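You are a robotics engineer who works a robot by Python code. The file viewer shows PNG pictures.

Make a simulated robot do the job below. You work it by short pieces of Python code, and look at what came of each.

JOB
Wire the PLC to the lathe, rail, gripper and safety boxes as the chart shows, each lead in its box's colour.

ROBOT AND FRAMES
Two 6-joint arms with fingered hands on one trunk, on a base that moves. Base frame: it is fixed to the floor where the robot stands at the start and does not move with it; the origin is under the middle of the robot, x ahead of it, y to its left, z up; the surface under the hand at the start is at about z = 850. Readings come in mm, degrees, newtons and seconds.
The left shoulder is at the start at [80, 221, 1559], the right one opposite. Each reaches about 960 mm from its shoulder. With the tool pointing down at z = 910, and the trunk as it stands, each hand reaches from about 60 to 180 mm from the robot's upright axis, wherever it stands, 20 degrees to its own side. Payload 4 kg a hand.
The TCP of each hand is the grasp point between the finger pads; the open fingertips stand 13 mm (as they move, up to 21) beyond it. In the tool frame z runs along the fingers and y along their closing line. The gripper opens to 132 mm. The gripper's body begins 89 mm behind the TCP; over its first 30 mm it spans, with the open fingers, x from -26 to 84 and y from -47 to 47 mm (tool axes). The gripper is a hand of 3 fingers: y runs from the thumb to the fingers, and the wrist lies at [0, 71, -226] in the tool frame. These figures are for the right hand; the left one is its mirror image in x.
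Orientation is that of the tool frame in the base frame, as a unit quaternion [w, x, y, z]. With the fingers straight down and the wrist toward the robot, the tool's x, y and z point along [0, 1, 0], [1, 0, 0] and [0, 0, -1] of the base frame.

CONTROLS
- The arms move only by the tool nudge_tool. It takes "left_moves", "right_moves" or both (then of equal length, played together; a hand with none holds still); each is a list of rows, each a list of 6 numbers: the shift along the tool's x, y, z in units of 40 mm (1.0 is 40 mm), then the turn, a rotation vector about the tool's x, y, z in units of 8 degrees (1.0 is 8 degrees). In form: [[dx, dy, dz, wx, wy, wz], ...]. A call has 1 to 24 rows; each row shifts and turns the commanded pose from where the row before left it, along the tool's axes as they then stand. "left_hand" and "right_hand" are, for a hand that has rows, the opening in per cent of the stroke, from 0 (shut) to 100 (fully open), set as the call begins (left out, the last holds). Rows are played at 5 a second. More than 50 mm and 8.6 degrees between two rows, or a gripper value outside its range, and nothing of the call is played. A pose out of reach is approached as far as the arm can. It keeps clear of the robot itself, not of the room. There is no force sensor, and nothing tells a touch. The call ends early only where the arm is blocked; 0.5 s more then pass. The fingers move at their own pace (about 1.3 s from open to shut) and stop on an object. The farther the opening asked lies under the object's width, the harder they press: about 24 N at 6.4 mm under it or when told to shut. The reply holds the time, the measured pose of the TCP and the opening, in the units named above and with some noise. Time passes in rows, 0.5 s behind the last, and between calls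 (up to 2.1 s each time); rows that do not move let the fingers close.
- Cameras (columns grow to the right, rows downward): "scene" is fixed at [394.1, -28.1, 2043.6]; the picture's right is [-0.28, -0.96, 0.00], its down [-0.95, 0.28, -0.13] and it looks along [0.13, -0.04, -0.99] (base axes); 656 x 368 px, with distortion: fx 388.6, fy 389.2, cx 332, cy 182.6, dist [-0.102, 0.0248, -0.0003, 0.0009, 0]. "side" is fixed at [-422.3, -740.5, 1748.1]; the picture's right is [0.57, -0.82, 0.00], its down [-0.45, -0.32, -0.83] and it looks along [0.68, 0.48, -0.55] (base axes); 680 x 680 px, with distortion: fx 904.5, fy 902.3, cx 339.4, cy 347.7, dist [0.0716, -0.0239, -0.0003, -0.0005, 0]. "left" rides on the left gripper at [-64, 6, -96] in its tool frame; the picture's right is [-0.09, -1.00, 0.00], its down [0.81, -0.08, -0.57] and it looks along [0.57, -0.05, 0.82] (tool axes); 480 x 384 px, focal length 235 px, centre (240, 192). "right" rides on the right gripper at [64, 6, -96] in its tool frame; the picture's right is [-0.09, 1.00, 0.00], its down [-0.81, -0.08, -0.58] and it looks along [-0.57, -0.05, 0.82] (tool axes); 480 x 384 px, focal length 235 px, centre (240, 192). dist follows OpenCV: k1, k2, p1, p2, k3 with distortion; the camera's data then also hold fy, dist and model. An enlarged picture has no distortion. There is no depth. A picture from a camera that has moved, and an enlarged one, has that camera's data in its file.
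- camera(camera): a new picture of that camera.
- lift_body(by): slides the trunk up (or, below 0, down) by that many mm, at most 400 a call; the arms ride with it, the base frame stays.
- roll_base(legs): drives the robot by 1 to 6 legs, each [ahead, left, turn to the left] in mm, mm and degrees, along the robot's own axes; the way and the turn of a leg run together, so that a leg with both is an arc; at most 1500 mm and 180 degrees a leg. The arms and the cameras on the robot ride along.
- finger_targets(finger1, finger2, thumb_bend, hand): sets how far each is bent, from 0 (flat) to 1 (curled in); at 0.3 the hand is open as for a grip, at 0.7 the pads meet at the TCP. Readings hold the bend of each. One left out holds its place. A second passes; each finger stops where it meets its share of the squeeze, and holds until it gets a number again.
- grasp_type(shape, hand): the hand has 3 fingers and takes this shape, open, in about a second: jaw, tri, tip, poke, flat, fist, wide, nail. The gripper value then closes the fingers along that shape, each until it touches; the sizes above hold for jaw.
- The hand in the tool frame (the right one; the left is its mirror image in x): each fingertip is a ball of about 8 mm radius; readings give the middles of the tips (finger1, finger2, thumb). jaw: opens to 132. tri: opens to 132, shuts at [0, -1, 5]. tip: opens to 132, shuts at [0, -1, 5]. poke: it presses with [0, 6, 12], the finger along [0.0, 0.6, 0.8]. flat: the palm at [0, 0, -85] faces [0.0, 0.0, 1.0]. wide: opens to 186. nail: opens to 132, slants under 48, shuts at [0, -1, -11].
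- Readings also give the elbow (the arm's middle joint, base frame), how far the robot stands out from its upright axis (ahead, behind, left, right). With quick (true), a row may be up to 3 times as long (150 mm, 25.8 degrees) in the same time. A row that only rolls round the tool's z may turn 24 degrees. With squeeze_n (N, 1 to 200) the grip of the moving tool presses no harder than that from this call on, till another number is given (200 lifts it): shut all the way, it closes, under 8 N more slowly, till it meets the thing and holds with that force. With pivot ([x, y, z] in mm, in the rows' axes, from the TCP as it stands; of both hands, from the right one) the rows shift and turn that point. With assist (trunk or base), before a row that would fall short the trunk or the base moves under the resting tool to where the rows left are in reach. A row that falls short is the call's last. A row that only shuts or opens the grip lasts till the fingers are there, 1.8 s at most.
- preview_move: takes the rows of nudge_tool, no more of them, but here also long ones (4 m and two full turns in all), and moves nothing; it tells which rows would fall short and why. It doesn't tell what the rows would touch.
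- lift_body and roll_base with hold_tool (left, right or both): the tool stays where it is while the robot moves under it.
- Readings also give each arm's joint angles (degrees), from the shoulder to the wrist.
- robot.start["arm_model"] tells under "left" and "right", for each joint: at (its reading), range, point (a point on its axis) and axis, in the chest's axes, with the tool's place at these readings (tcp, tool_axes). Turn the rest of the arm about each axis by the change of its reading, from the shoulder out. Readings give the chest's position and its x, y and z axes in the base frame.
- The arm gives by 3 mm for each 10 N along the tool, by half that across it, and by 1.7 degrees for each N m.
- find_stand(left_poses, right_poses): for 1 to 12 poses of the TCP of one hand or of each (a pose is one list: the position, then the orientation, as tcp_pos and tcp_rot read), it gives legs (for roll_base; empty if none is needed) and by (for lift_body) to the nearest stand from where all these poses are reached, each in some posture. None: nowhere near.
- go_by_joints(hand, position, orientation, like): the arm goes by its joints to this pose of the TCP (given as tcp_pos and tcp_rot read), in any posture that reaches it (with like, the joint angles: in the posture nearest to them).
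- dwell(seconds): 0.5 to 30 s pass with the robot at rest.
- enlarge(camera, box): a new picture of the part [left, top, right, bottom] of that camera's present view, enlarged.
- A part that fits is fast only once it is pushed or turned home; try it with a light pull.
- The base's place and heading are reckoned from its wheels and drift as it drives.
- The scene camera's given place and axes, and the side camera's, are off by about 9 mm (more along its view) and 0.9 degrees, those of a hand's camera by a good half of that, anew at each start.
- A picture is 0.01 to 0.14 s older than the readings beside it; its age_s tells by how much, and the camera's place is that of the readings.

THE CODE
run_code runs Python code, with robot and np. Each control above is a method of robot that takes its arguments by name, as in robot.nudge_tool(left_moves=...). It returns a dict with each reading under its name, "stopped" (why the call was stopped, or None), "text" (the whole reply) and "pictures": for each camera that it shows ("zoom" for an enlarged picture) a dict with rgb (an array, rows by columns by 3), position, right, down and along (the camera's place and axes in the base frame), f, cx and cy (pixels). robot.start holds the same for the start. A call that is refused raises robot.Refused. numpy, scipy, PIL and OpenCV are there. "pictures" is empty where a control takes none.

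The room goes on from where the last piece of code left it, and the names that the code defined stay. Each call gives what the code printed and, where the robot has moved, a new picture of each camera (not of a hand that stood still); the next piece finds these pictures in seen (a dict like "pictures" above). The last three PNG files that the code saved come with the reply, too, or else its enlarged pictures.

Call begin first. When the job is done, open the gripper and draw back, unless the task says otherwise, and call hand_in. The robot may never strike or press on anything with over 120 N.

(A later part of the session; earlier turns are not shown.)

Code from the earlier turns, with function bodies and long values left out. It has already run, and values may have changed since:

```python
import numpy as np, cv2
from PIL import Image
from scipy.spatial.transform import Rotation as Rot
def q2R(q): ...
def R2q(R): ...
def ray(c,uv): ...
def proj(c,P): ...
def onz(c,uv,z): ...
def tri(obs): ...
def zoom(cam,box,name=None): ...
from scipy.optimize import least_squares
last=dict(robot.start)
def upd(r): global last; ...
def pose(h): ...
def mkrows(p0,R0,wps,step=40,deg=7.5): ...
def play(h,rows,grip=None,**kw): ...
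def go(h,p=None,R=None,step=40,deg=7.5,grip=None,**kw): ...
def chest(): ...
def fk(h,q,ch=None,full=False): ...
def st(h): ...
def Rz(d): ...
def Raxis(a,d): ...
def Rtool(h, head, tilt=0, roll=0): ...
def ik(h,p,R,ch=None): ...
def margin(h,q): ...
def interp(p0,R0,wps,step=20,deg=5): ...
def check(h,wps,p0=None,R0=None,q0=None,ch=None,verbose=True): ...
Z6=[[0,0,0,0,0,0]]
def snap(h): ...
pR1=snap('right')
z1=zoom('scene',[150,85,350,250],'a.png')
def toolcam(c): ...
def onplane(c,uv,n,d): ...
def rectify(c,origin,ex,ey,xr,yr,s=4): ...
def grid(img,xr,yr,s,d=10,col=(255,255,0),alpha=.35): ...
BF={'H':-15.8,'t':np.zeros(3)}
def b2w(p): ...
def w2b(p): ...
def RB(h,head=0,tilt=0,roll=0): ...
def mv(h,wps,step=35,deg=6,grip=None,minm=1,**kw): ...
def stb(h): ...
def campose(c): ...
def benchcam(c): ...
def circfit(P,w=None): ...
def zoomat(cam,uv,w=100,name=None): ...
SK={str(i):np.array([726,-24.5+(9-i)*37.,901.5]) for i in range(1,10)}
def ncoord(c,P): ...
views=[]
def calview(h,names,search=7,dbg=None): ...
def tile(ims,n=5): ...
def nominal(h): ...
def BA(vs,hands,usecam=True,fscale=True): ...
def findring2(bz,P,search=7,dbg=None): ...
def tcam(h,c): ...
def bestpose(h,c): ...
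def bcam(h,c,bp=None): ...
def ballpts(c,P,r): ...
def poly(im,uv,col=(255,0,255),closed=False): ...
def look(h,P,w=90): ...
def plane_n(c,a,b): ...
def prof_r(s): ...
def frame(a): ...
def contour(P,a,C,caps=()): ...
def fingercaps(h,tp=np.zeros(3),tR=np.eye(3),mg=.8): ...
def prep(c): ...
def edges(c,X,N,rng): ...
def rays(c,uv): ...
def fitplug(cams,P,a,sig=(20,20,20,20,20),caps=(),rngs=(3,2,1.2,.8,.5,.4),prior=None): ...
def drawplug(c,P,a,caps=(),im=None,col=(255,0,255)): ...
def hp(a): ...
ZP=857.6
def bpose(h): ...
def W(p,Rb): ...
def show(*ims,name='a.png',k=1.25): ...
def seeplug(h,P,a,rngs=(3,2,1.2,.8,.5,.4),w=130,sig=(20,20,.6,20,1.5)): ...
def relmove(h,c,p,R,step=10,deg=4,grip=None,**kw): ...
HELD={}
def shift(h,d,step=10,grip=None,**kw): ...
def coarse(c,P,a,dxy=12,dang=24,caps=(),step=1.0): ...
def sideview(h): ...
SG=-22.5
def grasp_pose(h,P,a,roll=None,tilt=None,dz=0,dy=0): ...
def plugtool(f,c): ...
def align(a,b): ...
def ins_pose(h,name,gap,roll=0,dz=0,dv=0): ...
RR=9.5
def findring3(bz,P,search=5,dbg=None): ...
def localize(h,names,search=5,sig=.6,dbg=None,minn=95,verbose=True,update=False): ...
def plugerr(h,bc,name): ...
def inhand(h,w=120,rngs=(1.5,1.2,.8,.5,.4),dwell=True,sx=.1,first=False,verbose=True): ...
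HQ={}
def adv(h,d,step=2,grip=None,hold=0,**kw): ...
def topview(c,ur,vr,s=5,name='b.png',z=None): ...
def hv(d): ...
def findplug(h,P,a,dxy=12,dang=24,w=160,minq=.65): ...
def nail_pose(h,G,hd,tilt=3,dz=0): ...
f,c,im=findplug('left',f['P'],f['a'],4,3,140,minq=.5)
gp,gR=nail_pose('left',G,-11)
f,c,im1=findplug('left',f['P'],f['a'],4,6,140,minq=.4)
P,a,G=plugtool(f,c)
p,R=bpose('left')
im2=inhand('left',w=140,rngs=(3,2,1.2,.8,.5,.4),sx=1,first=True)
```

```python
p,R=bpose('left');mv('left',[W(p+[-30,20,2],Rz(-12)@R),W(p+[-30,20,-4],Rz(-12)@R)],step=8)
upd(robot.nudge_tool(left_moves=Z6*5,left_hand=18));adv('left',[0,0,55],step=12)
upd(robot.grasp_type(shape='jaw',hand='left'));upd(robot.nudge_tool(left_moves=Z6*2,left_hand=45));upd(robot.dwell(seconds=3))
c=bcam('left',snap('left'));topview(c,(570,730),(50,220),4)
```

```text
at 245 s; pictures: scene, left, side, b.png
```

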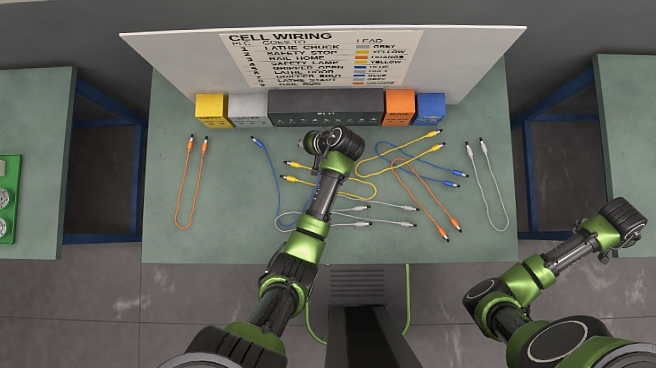

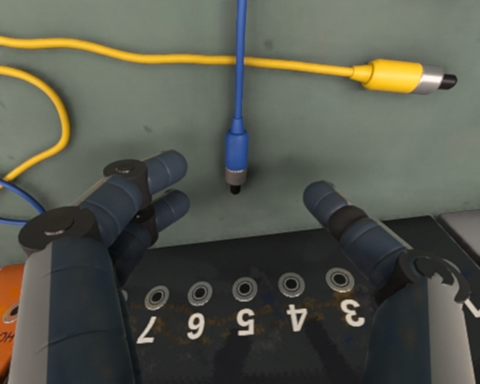

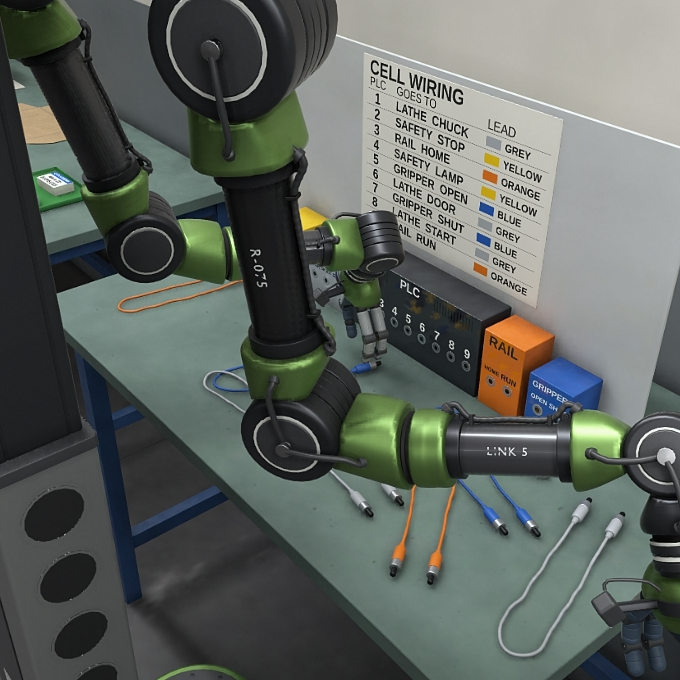

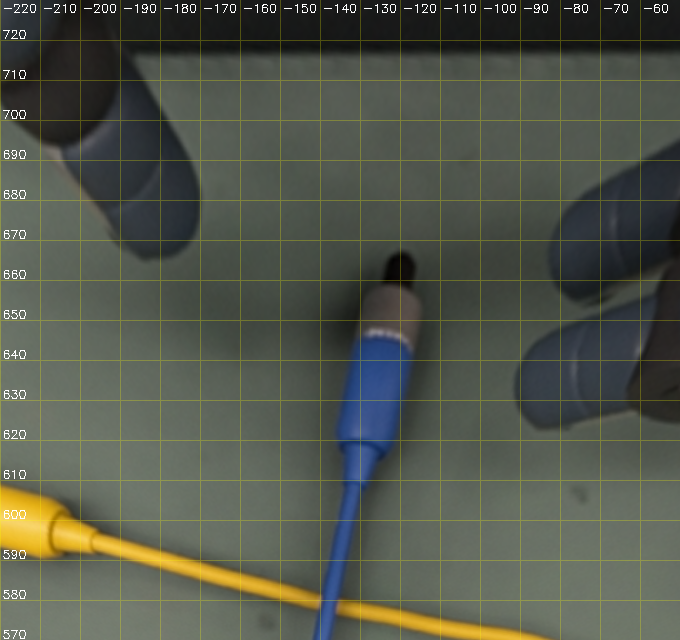

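```python
def pick(h,P,a,sq=8,dxy=10,dang=15,op=18,roll=None,tilt=None,hd=None,dy=0,depth=6.9,lift=12,minq=.55):
    P=np.array([P[0],P[1],ZP]);a=np.array(a,float)
    def gpose(f,dz=0):
        ah=f['a'] if hd is None else hv(hd);G=f['P']+SG*f['a']
        return grasp_pose(h,G-SG*ah,ah,roll,tilt,dz+depth-7.0,dy)
    f,c,im0=findplug(h,P,a,dxy,dang,160,minq)
    for k in range(4):
        gp,gR=gpose(f,22);relmove(h,c,gp,gR,step=15,deg=6,grip=op if k==0 else None);Pold=f['P']
        f,c,im=findplug(h,f['P'],f['a'],6,6,140,minq)
        if np.linalg.norm((f['P']-Pold)[:2])<3 and np.linalg.norm((gpose(f)[0]-c['tp'])[:2])<4: break
    else: show(im);raise Exception('plug keeps moving')
    gp,gR=gpose(f);relmove(h,c,gp,gR,step=7)
    for k in range(3):
        f,c,im1=findplug(h,f['P'],f['a'],4,6,125,minq*.8);gp,gR=gpose(f);e=c['tR'].T@(gp-c['tp']);Pt,at,G=plugtool(f,c);print(' in tool',Pt,G,'err',e)
        if abs(e[0])<.9 and abs(e[1])<2 and (e[2]<.5 or k>0) and e[2]>-.8: break
        if k<2: relmove(h,c,gp+[0,0,.3 if np.hypot(e[0],e[1])>1.5 else 0],gR,step=3)
    upd(robot.nudge_tool(**{h+'_moves':Z6*5,h+'_hand':0},squeeze_n=sq))
    adv(h,[0,0,lift],step=6)
    a0=np.array([at[0],0,at[2]]);HELD[h]=(np.array([Pt[0],-.2,Pt[2]+.2]),a0/np.linalg.norm(a0))
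    im2=inhand(h,rngs=(2.5,2,1.2,.8,.5,.4),sx=.3,first=True);print(last[h+'_fingertips'])
    show(im,im1,im2,k=1)
    if last[h+'_grip_width']<6: raise Exception('nothing held')
pick('left',[653,131.5],hv(-10))
ip,iR=ins_pose('left','5',30)
mv('left',[W(ip+[-20,0,0],iR),W(ip,iR)],step=15,deg=5)
def servo(h,name,gap,roll,rings,minn=70,step=4,bc=None):
    if bc is not None: relmove(h,bc,*ins_pose(h,name,gap,roll),step=step)
    im=inhand(h);bc,d=localize(h,rings,minn=minn);e,A=plugerr(h,bc,name)
    if last[h+'_grip_width']<6: raise Exception('nothing held')
    if d is None: raise Exception('no rings')
    return bc,e,A,im
bc,e,A,im=servo('left','5',30,0,['4','5','6'])
bc,e,A,im=servo('left','5',15,0,['2','4','5','8'],bc=bc)
```

```text
plug [653.49 122.23 858.24] (-11.8, -0.3) coarse 0.8 inl 1.0 167
plug [652.86 123.25 857.44] (-11.9, -0.6) coarse 0.88 inl 0.98 163
plug [652.52 122.3  858.21] (-11.8, -0.4) coarse 0.89 inl 0.98 163
 in tool [22.76 -1.05  9.23] [ 0.   -0.99  7.89] err [ 0.27 -0.68  1.18]
plug [652.42 122.4  858.02] (-11.8, -0.5) coarse 0.89 inl 0.98 163
 in tool [21.9  -0.45  8.52] [ 0.   -0.58  7.24] err [-0.6  -0.29  0.51]
held: nut [21.99  1.46  8.33] tip [33.96  1.96  9.05] yaw 2.4 pitch 3.4 inl 0.9 101 w 12.2
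[[-12.3, 12.6, 4.5], [12.7, 13.6, 5.5], [-0.4, -12.8, 2.1]]
held: nut [22.02  1.51  8.36] tip [33.99  2.05  9.11] yaw 2.6 pitch 3.6 inl 0.89 101 w 12.2
rings {'4': (9.51, 158), '5': (9.51, 158)} d [ 0.24 -2.55  0.47] chi 1.49
nut-socket [-30.35  -1.05   0.98] tip-socket [-18.35  -1.18   0.95] axis (-0.6, -0.1)
held: nut [22.04  1.61  8.39] tip [34.    2.22  9.07] yaw 3.0 pitch 3.3 inl 0.91 102 w 12.2
rings {'4': (9.61, 91), '5': (9.56, 131), '8': (9.5, 158)} d [ 0.25 -0.5   0.91] chi 1.18
nut-socket [-14.83  -0.96   0.59] tip-socket [-2.83 -0.95  0.71] axis (0.1, 0.6)
at 257 s; pictures: scene, left, side, a.png
```

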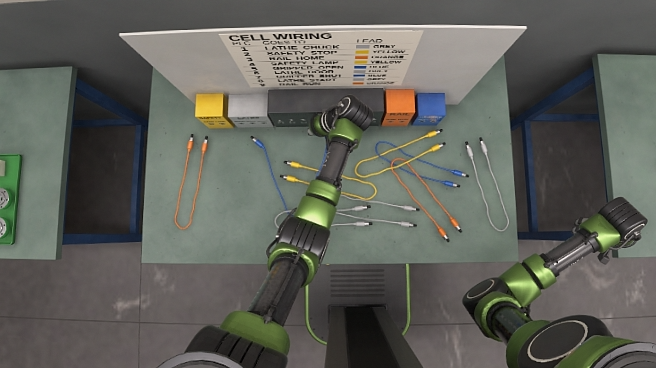

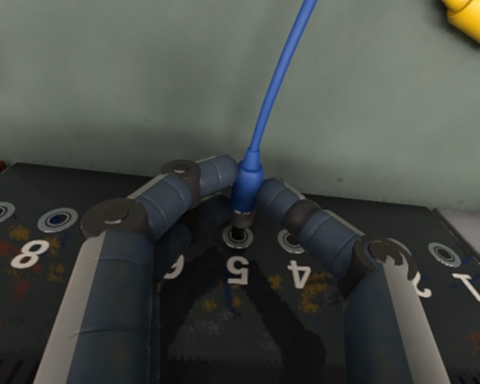

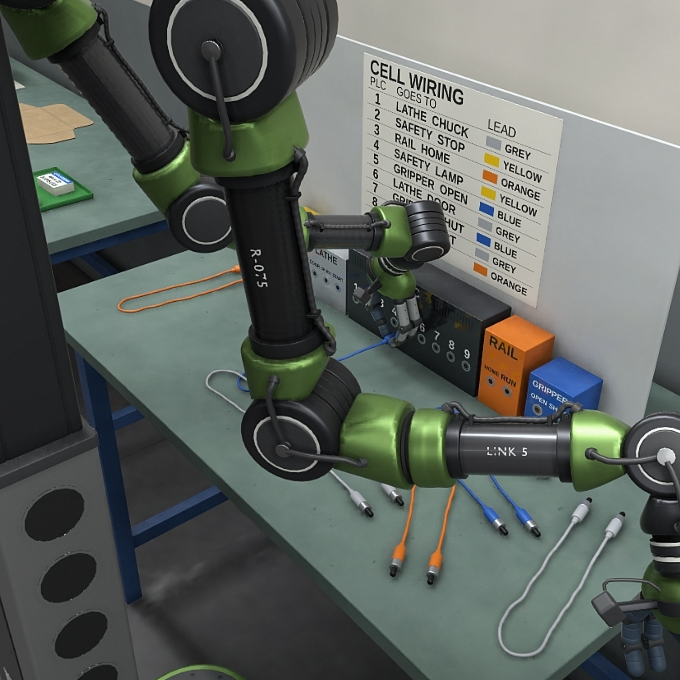

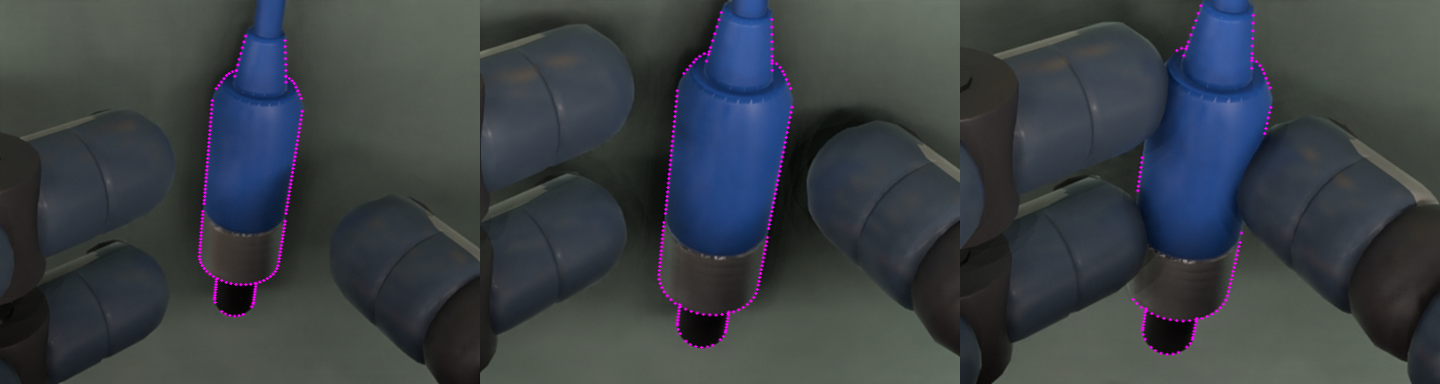

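```python
adv('left',[0.5,.95,-.65])
bc,e,A,im=servo('left','5',15,0,['4','5','8'])
ims=[zoomat('left',(240,215),80)['rgb']];ref=HELD['left'][0].copy();refa=HELD['left'][1].copy()
for i in range(6):
    T=e+12*A
    adv('left',[1.0,-T[1]*.7 if i<2 else 0,-T[2]*.7 if i<2 else 0])
    im=inhand('left',sx=.3,dwell=False);bc,d=localize('left',['1','8','5'],minn=60);e,A=plugerr('left',bc,'5');print(last['left_fingertips'])
    ims.append(zoomat('left',(240,215),80)['rgb'])
    if np.linalg.norm(HELD['left'][0]+12*HELD['left'][1]-ref-12*refa)>.8 or HQ['left']<.6: print('SHIFT');break
Image.fromarray(tile(ims,4)).save('a.png')
```

```text
held: nut [22.03  1.62  8.45] tip [34.    2.28  9.11] yaw 3.1 pitch 3.1 inl 0.95 101 w 12.3
rings {'4': (9.49, 89), '5': (9.5, 133), '8': (9.47, 158)} d [-0.21 -1.34  0.38] chi 0.82
nut-socket [-13.77   0.16  -0.2 ] tip-socket [-1.78  0.12 -0.05] axis (-0.2, 0.7)
held: nut [22.27  1.6   8.67] tip [34.23  2.27  9.29] yaw 3.2 pitch 3.0 inl 0.92 100 w 12.3
rings {'1': (9.57, 155), '8': (9.47, 158), '5': (9.5, 131)} d [-0.04 -1.38  0.22] chi 1.23
nut-socket [-13.35   0.1   -0.57] tip-socket [-1.35  0.06 -0.38] axis (-0.2, 0.9)
[[-12.3, 12.6, 4.5], [12.7, 13.6, 5.5], [-0.4, -12.8, 2.1]]
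held: nut [22.25  1.61  8.65] tip [34.22  2.27  9.27] yaw 3.1 pitch 3.0 inl 0.91 100 w 12.3
rings {'1': (9.57, 155), '8': (9.48, 158), '5': (9.51, 124)} d [ 0.04 -1.66 -0.62] chi 1.59
nut-socket [-12.77   0.04  -0.36] tip-socket [-0.77  0.   -0.17] axis (-0.2, 0.9)
[[-12.3, 12.6, 4.5], [12.7, 13.6, 5.5], [-0.4, -12.8, 2.1]]
held: nut [22.21  1.61  8.43] tip [34.17  2.26  9.03] yaw 3.1 pitch 2.9 inl 0.88 101 w 12.3
rings {'1': (9.47, 155), '8': (9.38, 157), '5': (9.4, 127)} d [-1.1  -1.28 -0.39] chi 2.95
nut-socket [-11.88   0.18  -0.9 ] tip-socket [ 0.11  0.15 -0.7 ] axis (-0.1, 1.0)
[[-12.3, 12.6, 4.5], [12.7, 13.6, 5.5], [-0.4, -12.8, 2.1]]
held: nut [22.16  1.57  8.49] tip [34.13  2.2   9.14] yaw 3.0 pitch 3.1 inl 0.89 102 w 12.3
rings {'1': (9.46, 157), '8': (9.36, 158), '5': (9.4, 126)} d [-1.26 -1.32 -0.48] chi 2.23
nut-socket [-11.87   0.18  -0.9 ] tip-socket [ 0.13  0.17 -0.75] axis (-0.0, 0.7)
[[-12.3, 12.6, 4.5], [12.7, 13.6, 5.5], [-0.4, -12.8, 2.1]]
held: nut [21.92  1.62  8.12] tip [33.91  1.95  8.11] yaw 1.6 pitch -0.1 inl 0.23 65 w 0.0
rings {'1': (9.59, 154), '8': (9.5, 158), '5': (9.53, 141)} d [ 0.25 -1.33 -0.01] chi 1.52
nut-socket [-9.6   0.16 -0.94] tip-socket [ 2.37  0.46 -0.11] axis (1.4, 4.0)
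[[-11.7, 6.0, 4.9], [12.4, 7.4, 4.5], [0.3, -6.4, 4.0]]
SHIFT
at 260 s; pictures: scene, left, side, a.png
```

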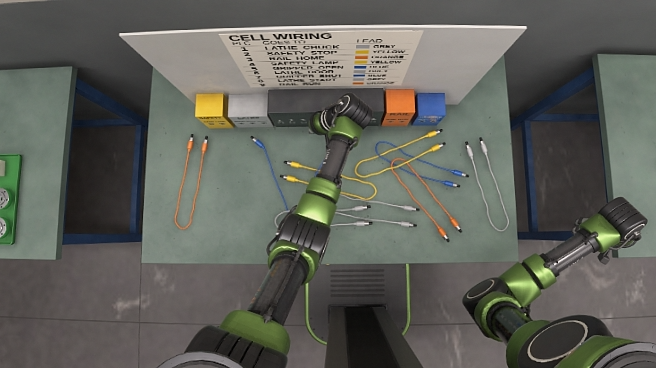

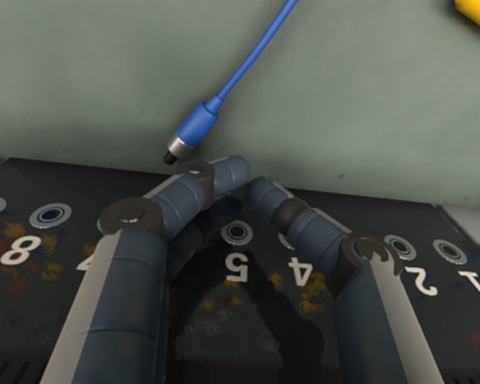

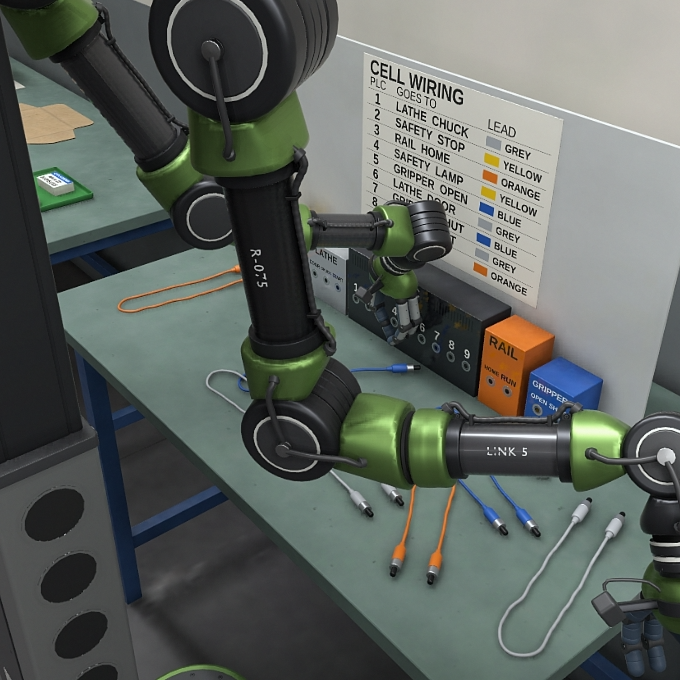

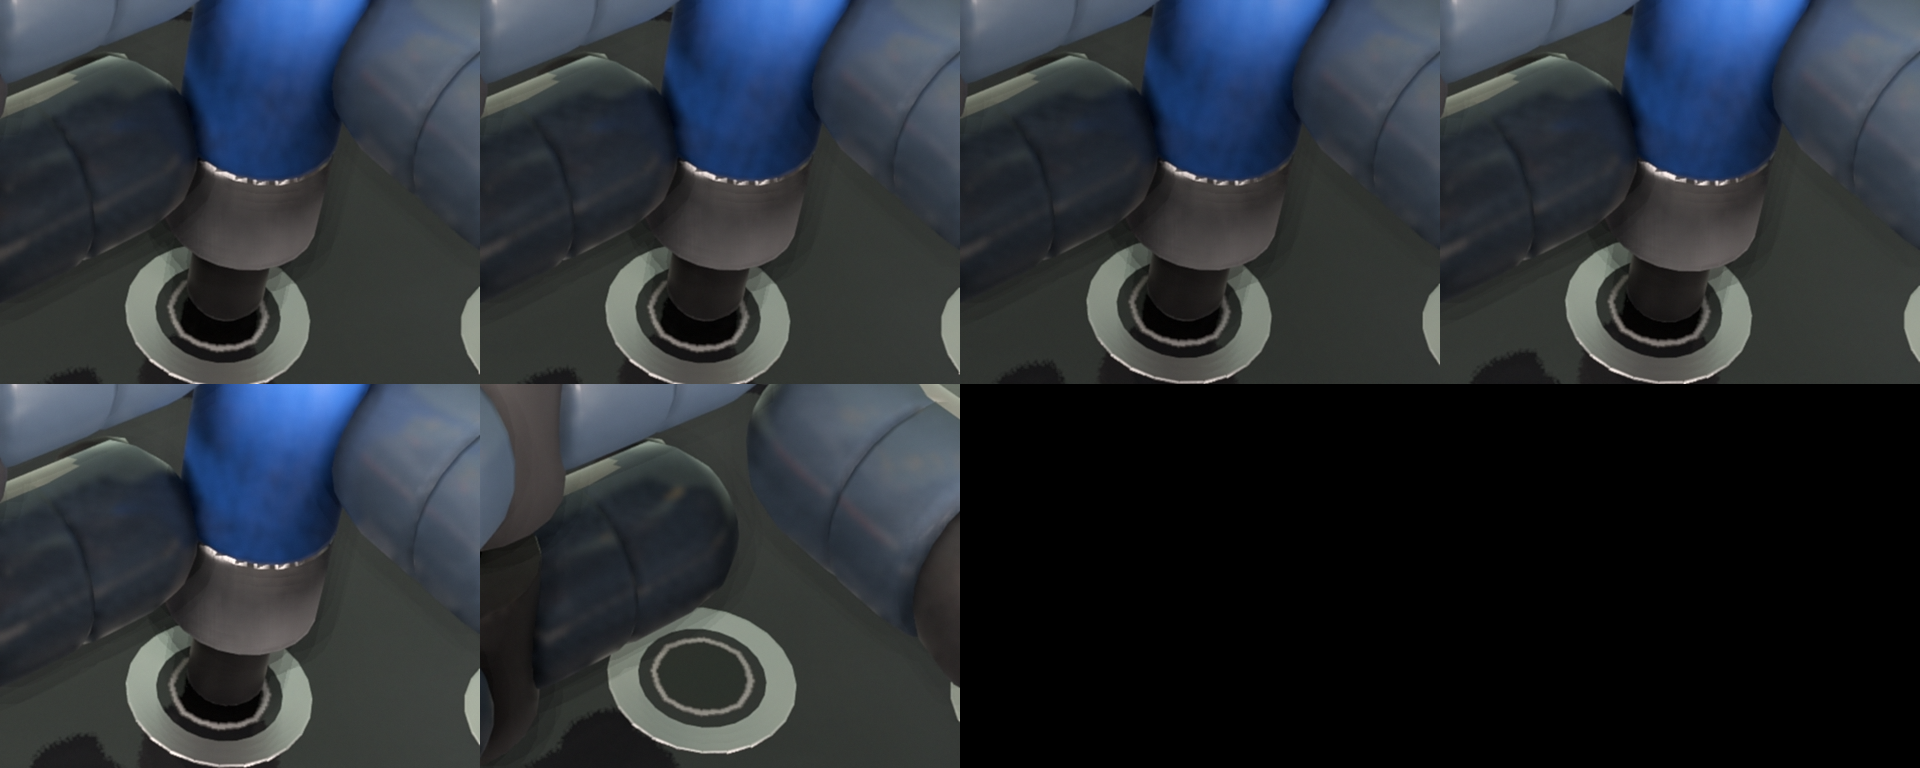

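```python
def localize(h,names,search=5,sig=.7,dbg=None,minn=95,verbose=True,update=False,sigr=.1):
    c=snap(h);bc=bcam(h,c);bp=(bc['tp'],bc['tR']);obs=[]
    uvs={n:proj(bc,SK[n]) for n in names};todo=[n for n in names if 15<uvs[n][0]<465 and 15<uvs[n][1]<370]
    for n in todo:
        ppm=235/np.linalg.norm(SK[n]-bc['position'])
        bz=bcam(h,zoomat(h,uvs[n],max(80,int(ppm*2*(search+12)))),bp);f=findring3(bz,SK[n],search,dbg)
        if f and f['score']>.4 and f['n']>=minn and f['dc']<.25: obs.append((n,f))
    C=bc['position'];S0=np.mean([SK[n] for n,f in obs],0) if obs else None
    if not obs: print('no rings');return bc,None
    def res(x):
        d=x[:3];Rr=Rot.from_rotvec(np.radians(x[3:])).as_matrix();r=list(d/sig)+list(x[3:]/sigr);C2=bp[0]+d+Rr@(C-bp[0])
        for n,f in obs:
            v=Rr@(f['P']-C);k=(SK[n][0]-C2[0])/v[0];Q=C2+v*k;w=(158/f['n'])**2
            r+=list((Q-SK[n])[1:]/(.05*w))+[(f['r']*k-RR)/(.03*w)]
        return np.array(r)
    s=least_squares(res,np.zeros(6));d=s.x[:3]
    if verbose: print('rings',{n:(round(float(f['r']),2),int(f['n'])) for n,f in obs},'d',s.x,'chi',round(float(np.sqrt(np.mean(s.fun**2))),2))
    bc=bcam(h,c,(bp[0]+d,Rot.from_rotvec(np.radians(s.x[3:])).as_matrix()@bp[1]));bc['nr']=len(obs)
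    if update: BF['t']=BF['t']-Rz(BF['H'])@d*update
    return bc,d
adv('left',[-8,0,0],grip=11)
upd(robot.dwell(seconds=1));N0=np.array([34,2,9.])
def tipnow():
    bc,d=localize('left',['1','5','8'],verbose=False);return bc['tp']+bc['tR']@N0
prev=tipnow();p0=prev.copy();cum=np.zeros(3)
for d in [(1,0,0)]*4+[(0,0,.5)]*3+[(0,0,-.5)]*3+[(0,.5,0)]*2+[(0,-.5,0)]*2+[(-2,0,0),(-2,0,0),(4,0,0),(0,0,0)]:
    adv('left',d,step=2);a1=tipnow();cum+=d
    print(d,'step',a1-prev,'cum err',a1-p0-cum,'reading',bpose('left')[0]);prev=a1
upd(robot.dwell(seconds=1));print(tipnow()-prev)
```

```text
(1, 0, 0) step [ 0.92 -0.08  0.36] cum err [-0.08 -0.08  0.36] reading [685.65 116.93 908.4 ]
(1, 0, 0) step [ 1.4   0.07 -0.59] cum err [ 0.32 -0.   -0.23] reading [685.14 117.62 907.4 ]
(1, 0, 0) step [ 0.63 -0.05 -0.25] cum err [-0.06 -0.06 -0.48] reading [686.81 117.57 906.8 ]
(1, 0, 0) step [ 0.8   0.12 -0.51] cum err [-0.25  0.06 -0.99] reading [687.05 117.12 906.7 ]
(0, 0, 0.5) step [-0.03  0.16  0.99] cum err [-0.28  0.22 -0.5 ] reading [686.48 118.   909.2 ]
(0, 0, 0.5) step [ 0.54 -0.02  0.31] cum err [ 0.26  0.2  -0.69] reading [688.64 117.36 907.7 ]
(0, 0, 0.5) step [-0.15 -0.01  0.33] cum err [ 0.1   0.18 -0.86] reading [688.45 117.31 908.  ]
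(0, 0, -0.5) step [-0.04 -0.02 -0.04] cum err [ 0.07  0.17 -0.39] reading [688.35 117.28 907.9 ]
(0, 0, -0.5) step [-0.02  0.01 -0.02] cum err [0.05 0.18 0.08] reading [688.35 117.28 907.9 ]
(0, 0, -0.5) step [-0.08  0.02 -0.26] cum err [-0.03  0.2   0.33] reading [688.32 117.38 907.4 ]
(0, 0.5, 0) step [ 0.12  0.01 -0.43] cum err [ 0.09 -0.29 -0.1 ] reading [688.45 117.31 907.2 ]
(0, 0.5, 0) step [ 0.13  0.57 -0.29] cum err [ 0.23 -0.22 -0.39] reading [687.31 120.21 907.6 ]
(0, -0.5, 0) step [-0.11 -0.02 -0.19] cum err [ 0.12  0.26 -0.59] reading [687.26 119.67 907.6 ]
(0, -0.5, 0) step [ 0.03 -0.5   0.14] cum err [ 0.15  0.26 -0.44] reading [686.61 117.93 908.  ]
(-2, 0, 0) step [-1.54  0.08  0.41] cum err [ 0.61  0.33 -0.03] reading [687.03 118.26 907.7 ]
(-2, 0, 0) step [-1.95  0.14 -0.46] cum err [ 0.66  0.47 -0.5 ] reading [682.83 117.69 907.1 ]
(4, 0, 0) step [ 3.39 -0.11  0.71] cum err [0.04 0.36 0.22] reading [688.14 119.51 907.5 ]
(0, 0, 0) step [ 0.32  0.12 -0.03] cum err [0.36 0.48 0.19] reading [688.23 119.54 907.6 ]
[-0.03 -0.02  0.04]
at 273 s; pictures: scene, left, side, 719_zoom.png, 720_zoom.png, 721_zoom.png
```

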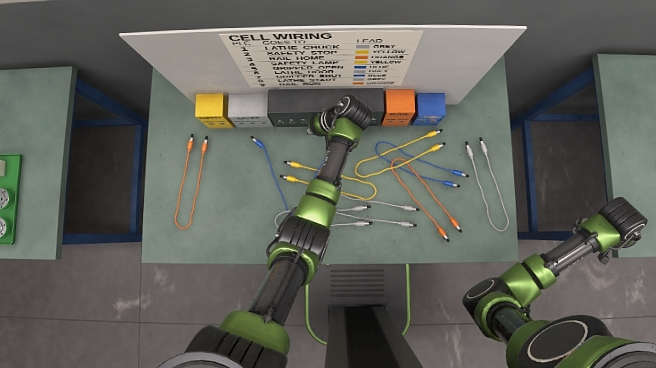

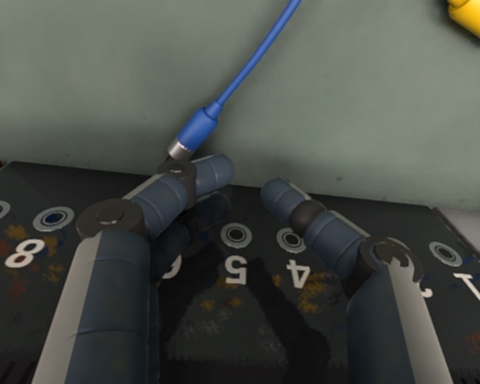

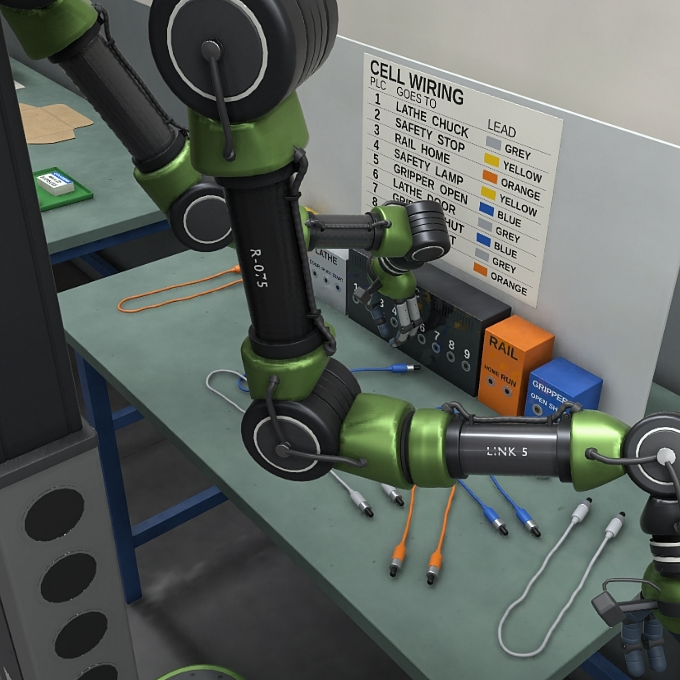

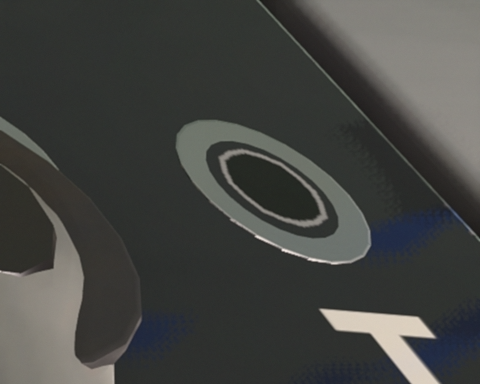

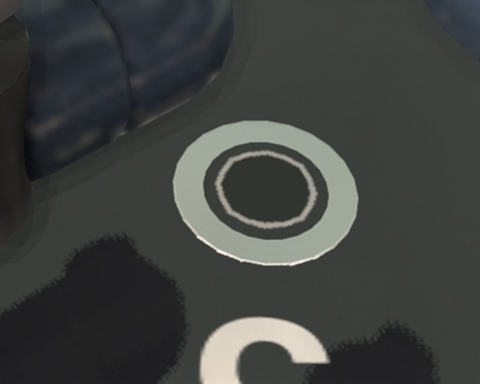

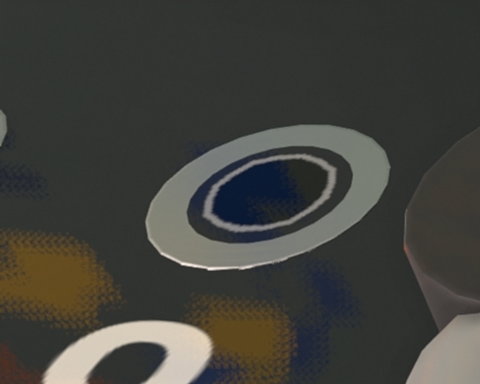

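```python
def viewcam(v):
    c=dict(rgb=v['rgb'],f=235.,cx=240.,cy=192.);p=Rz(15.86)@v['tp'];R=Rz(15.86)@v['tR'];return bcam(v['h'],c,(p,R))
ims=[]
for i,(lo,hi) in [(12,(340,520)),(19,(200,380)),(7,(-250,-70)),(9,(-130,50))]:
    c=viewcam(views[i]);print(views[i]['h'],c['tp'])
    ims.append(grid(rectify(c,[723.6,0,0],[0,-1,0],[0,0,1],(-hi,-lo),(890,1010),4),(-hi,-lo),(890,1010),4))
Image.fromarray(tile(ims,2)).save('a.png')
```

```text
left [620.01 390.4  918.7 ]
left [600.48 302.52 929.7 ]
right [ 599.92 -120.33  931.7 ]
right [599.44 -21.29 901.3 ]
at 273 s; pictures: a.png
```

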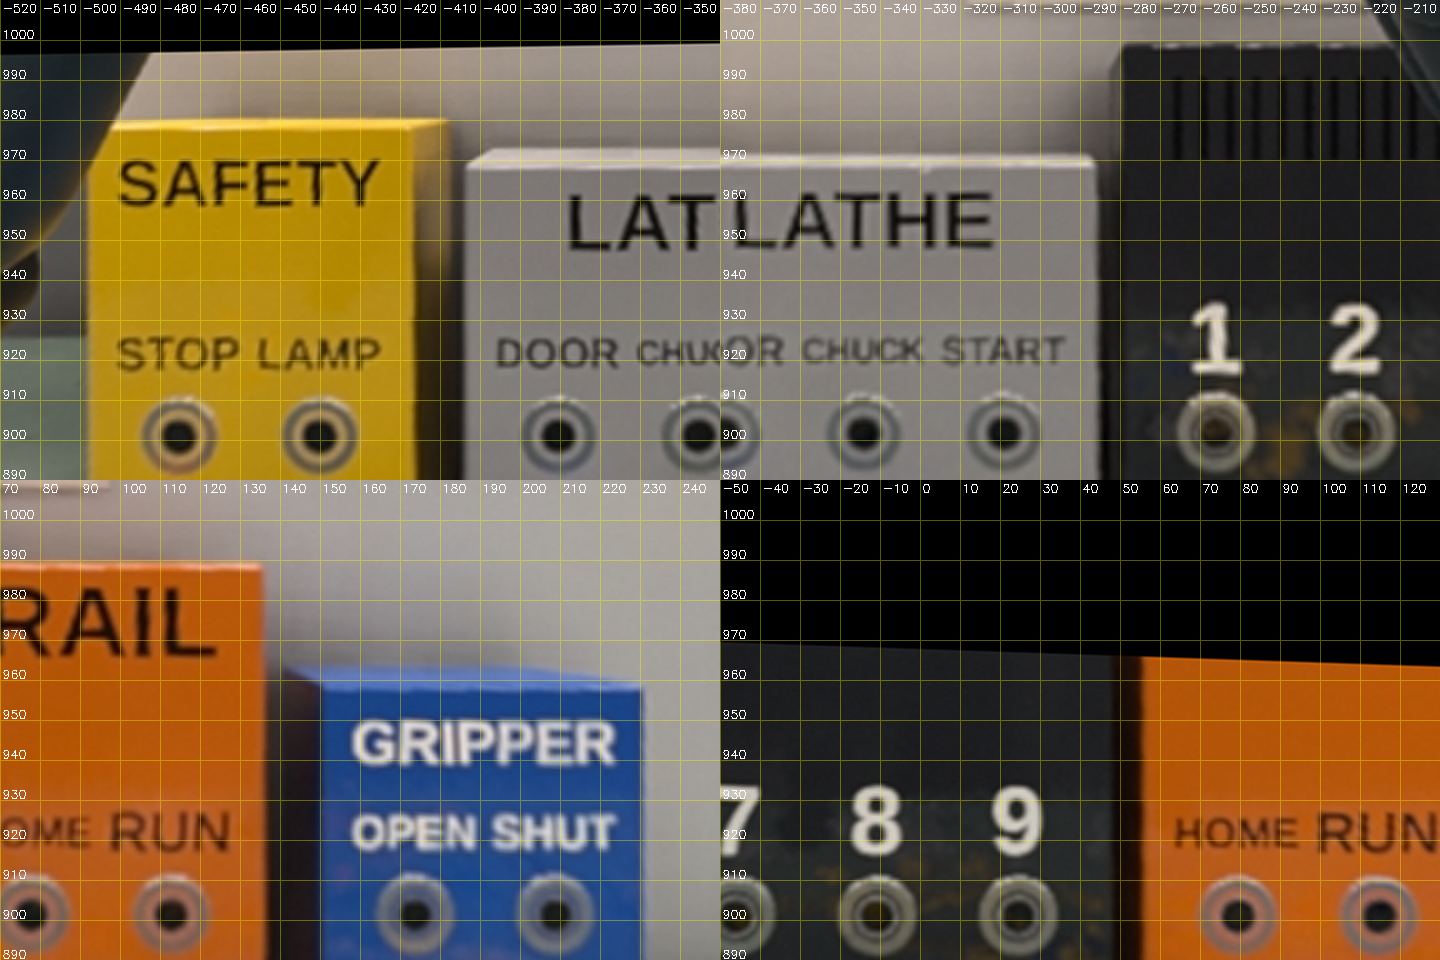

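```python
c=bcam('right',pR1,(Rz(15.86)@pR1['tp'],Rz(15.86)@pR1['tR']))
for uv in[(254,296),(335,296),(254,331),(328,331)]: print(onz(c,uv,958.5))
print(onz(c,(202,257),850),onz(c,(250,257),850))
def fixcam(c,corr=None):
    d=dict(c);R=Rz(15.86);d['position']=R@np.array(c['position'],float)
    for k in('right','down','along'): d[k]=R@np.array(c[k])
    if corr is not None:
        Q=Rot.from_rotvec(np.radians(corr[3:])).as_matrix();d['position']=d['position']+corr[:3]
        for k in('right','down','along'): d[k]=Q@d[k]
    return d
zl=zoom('scene',[190,85,300,147],'a.png');zr=zoom('scene',[370,85,480,147],'b.png')
```

```text
[ 721.75 -235.7   958.5 ]
[ 721.92 -157.27  958.5 ]
[ 792.17 -233.01  958.5 ]
[ 792.51 -148.59  958.5 ]
[ 796.11 -306.43  850.  ] [ 796.14 -233.27  850.  ]
at 273 s; pictures: a.png, b.png
```

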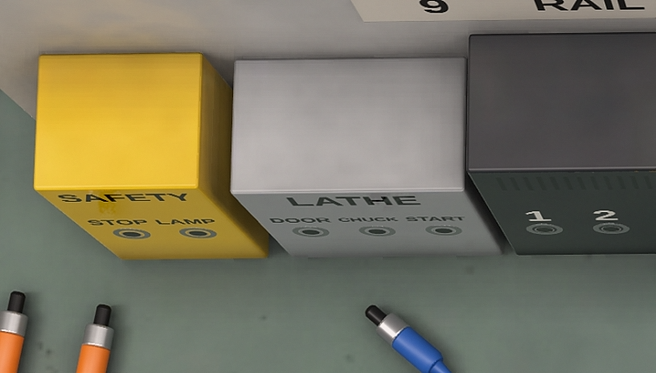

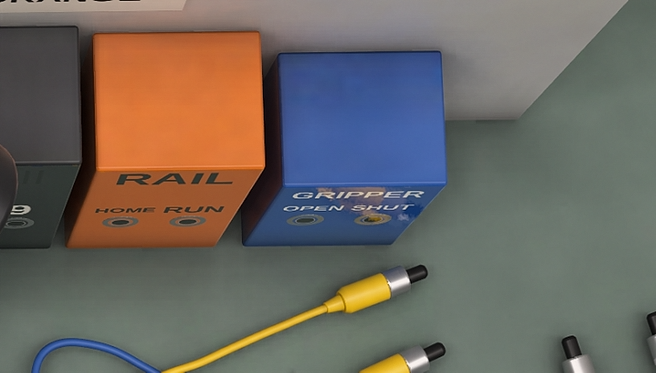

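```python
obsS=[(zl,(132,234),SK['STOP']),(zl,(197,233),SK['LAMP']),(zl,(310,231.5),SK['DOOR']),(zl,(377,231),SK['CHUCK']),(zl,(443,230.5),SK['START']),(zl,(544,229.5),SK['1']),(zl,(611,228.5),SK['2']),
(zl,(34.5,190),(723.6,497,979.5)),(zl,(39,54),(793.6,497,979.5)),(zl,(122,259),(723.6,497,850)),
(zr,(120,222.5),SK['HOME']),(zr,(187,221.5),SK['RUN']),(zr,(305,220),SK['OPEN']),(zr,(372,219),SK['SHUT']),(zr,(446,182),(723.6,-231,958.5)),(zr,(441,52),(793.6,-231,958.5)),(zr,(393,244),(723.6,-231,850)),
(z1,(281,141),(659.6,436.1,857.6))]
def resS(x): return np.r_[np.concatenate([(proj(fixcam(c,x),P)-uv)/1.5 for c,uv,P in obsS]),x[:3]/9,x[3:]/.7]
s=least_squares(resS,np.zeros(6));SC=s.x;print(SC,np.round(s.fun[:-6]*1.5,1))
def table(ur=(290,800),vr=(-520,700),s=1.25,name='t.png'):
    out=None;c0=fixcam(robot.camera(camera='scene')['pictures']['scene'],SC)
    vs=np.linspace(vr[1],vr[0],max(1,int(np.ceil((vr[1]-vr[0])/640)))+1);parts=[]
    for hi,lo in zip(vs[:-1],vs[1:]):
        uv=proj(c0,[[u,v,ZP] for u in ur for v in(lo,hi)]);box=[max(0,uv[:,0].min()-3),max(0,uv[:,1].min()-3),min(656,uv[:,0].max()+3),min(368,uv[:,1].max()+3)]
        z=fixcam(zoom('scene',box),SC);parts.append(rectify(z,[0,0,ZP],[0,-1,0],[1,0,0],(-hi,-lo),ur,s))
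    im=np.hstack(parts);xr=(-vr[1],-vr[0]);o=im.copy();d=50 if s<3 else 10
    for v in np.arange(np.ceil(vr[0]/d)*d,vr[1],d): x=int(round((vr[1]-v)*s));cv2.line(o,(x,0),(x,o.shape[0]),(255,255,0),1)
    for u in np.arange(np.ceil(ur[0]/d)*d,ur[1],d): y=int(round((ur[1]-u)*s));cv2.line(o,(0,y),(o.shape[1],y),(255,255,0),1)
    o=cv2.addWeighted(o,.2,im,.8,0)
    for v in np.arange(np.ceil(vr[0]/50)*50,vr[1],50): cv2.putText(o,'%d'%v,(int((vr[1]-v)*s)+2,o.shape[0]-4),0,.42,(255,255,255),1)
    for u in np.arange(np.ceil(ur[0]/50)*50,ur[1],50): cv2.putText(o,'%d'%u,(2,int((ur[1]-u)*s)-2),0,.42,(255,255,255),1)
    Image.fromarray(o).save(name)
mv('left',[W([650,100,915],Rtool('left',-15,3))],grip=25)
table()
```

```text
[ 3.16 -3.01  4.93  1.22  0.4  -0.06] [ 0.1 -0.1  1.3  0.2  0.9  0.4  0.3  0.1  0.7 -0.1  0.4 -0.3  0.  -0.  -1.7 -0.3 -0.6 -1.2 -0.3  1.   1.  -0.5  1.2 -0.3  0.4 -0.2  0.7  0.1 -0.5  3.  -1.6
 -3.1 -1.9  1.1 -0.6  0.7]
at 274 s; pictures: scene, left, side, t.png
```

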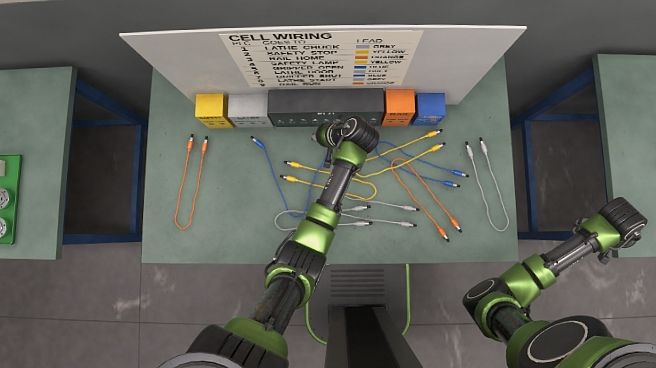

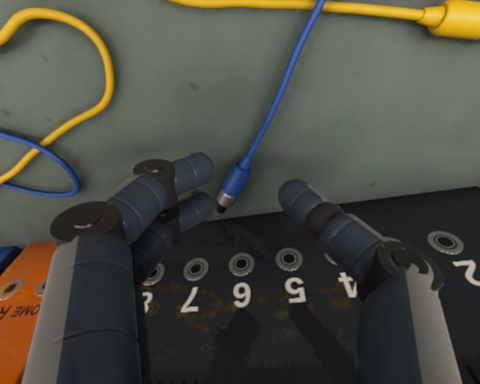

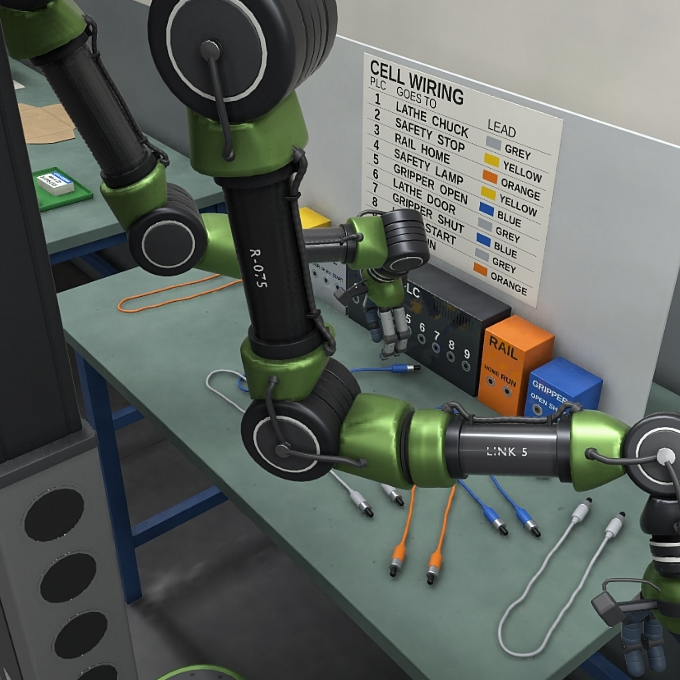

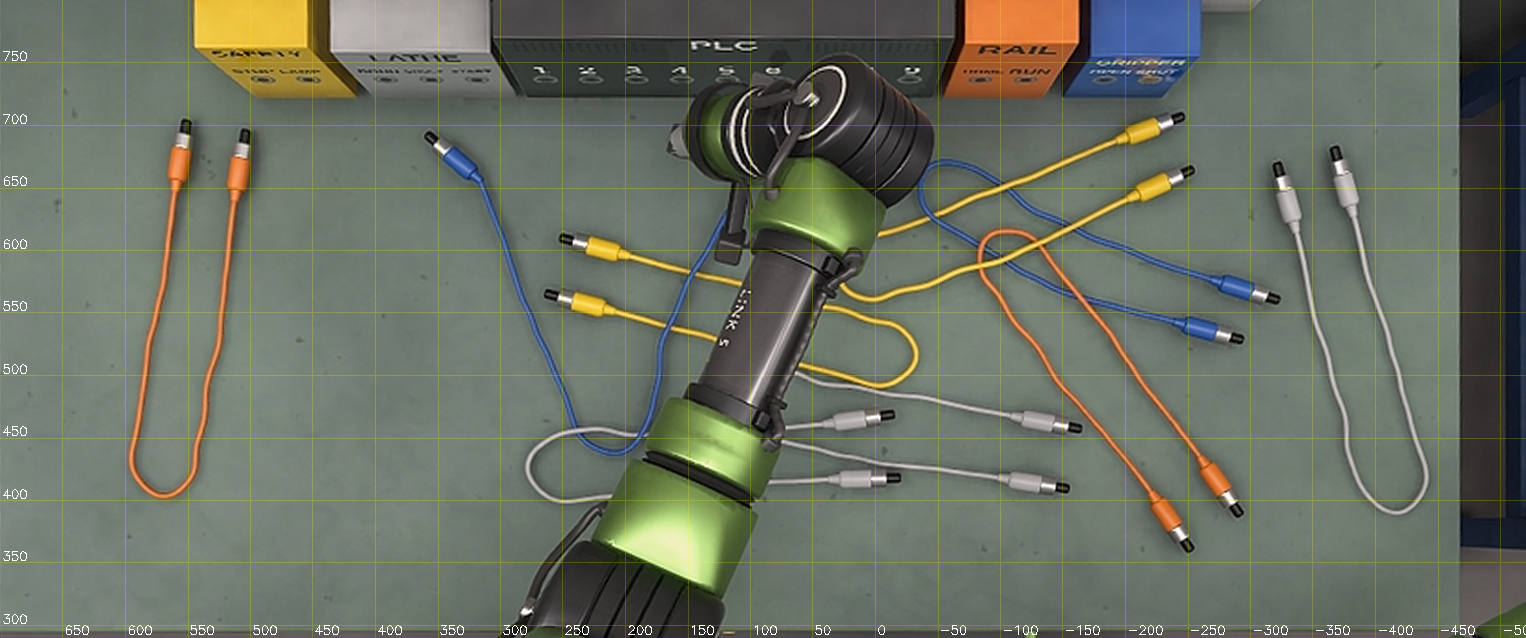

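```python
pick('left',[701,75],hv(-35),sq=6,hd=-18,op=20,dxy=14,lift=8)
EDGE={'SAFL':(497,979.5,1),'SAFR':(415,979.5,-1),'PLCL':(279.5,999.5,1),'PLCR':(-47,999.5,-1),'RAILR':(-136,989.5,-1),'GRIPR':(-231,958.5,-1)}
def plug_pose(h,N,roll=0,head=0,pitch=0):
    P,a=HELD[h];R=Rtool(h,head,pitch,roll)@align(a,np.array([1. if h=='left' else -1.,0,0]))
    return np.array(N,float)-R@P,R
def edge_pose(h,e,dz,roll=15):
    v,z,sg=EDGE[e];return plug_pose(h,[723.6+32,v-sg*4.5,z+7.4+dz],-sg*roll)
p,R=bpose('left');ep,eR=edge_pose('left','PLCL',15)
mv('left',[W(p+[-25,0,10],R),W([660,200,960],Rtool('left',0,3)),W([680,ep[1],ep[2]+10],eR),W(ep,eR)],step=20,deg=5)
im=inhand('left');c=bcam('left',snap('left'));print(c['tp']+c['tR']@HELD['left'][0])
topview(c,(700,800),(240,330),6,z=999.5);show(im)
```

```text
plug [697.7   73.37 858.33] (-33.8, 0.1) coarse 0.74 inl 0.91 167
plug [699.16  73.   857.86] (-33.5, -0.5) coarse 0.81 inl 0.93 165
plug [697.12  73.71 858.83] (-33.7, -0.3) coarse 0.83 inl 0.94 157
 in tool [21.64  5.82  8.81] [ 0.   -0.27  7.47] err [-0.02  0.03  0.57]
plug [698.93  74.26 857.87] (-33.5, -0.6) coarse 0.83 inl 0.96 157
 in tool [21.35  5.79  8.39] [ 0.   -0.18  6.83] err [-0.24  0.02 -0.09]
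held: nut [21.42  1.44  7.98] tip [33.34  2.5   8.85] yaw 5.1 pitch 4.2 inl 0.94 109 w 12.0
[[-11.6, 12.0, 5.4], [12.7, 13.8, 5.0], [0.4, -14.8, 3.3]]
held: nut [21.47  1.25  7.46] tip [33.41  2.23  7.99] yaw 4.7 pitch 2.5 inl 0.96 104 w 12.0
[ 756.5   277.99 1021.85]
at 287 s; pictures: scene, left, side, b.png, a.png
```

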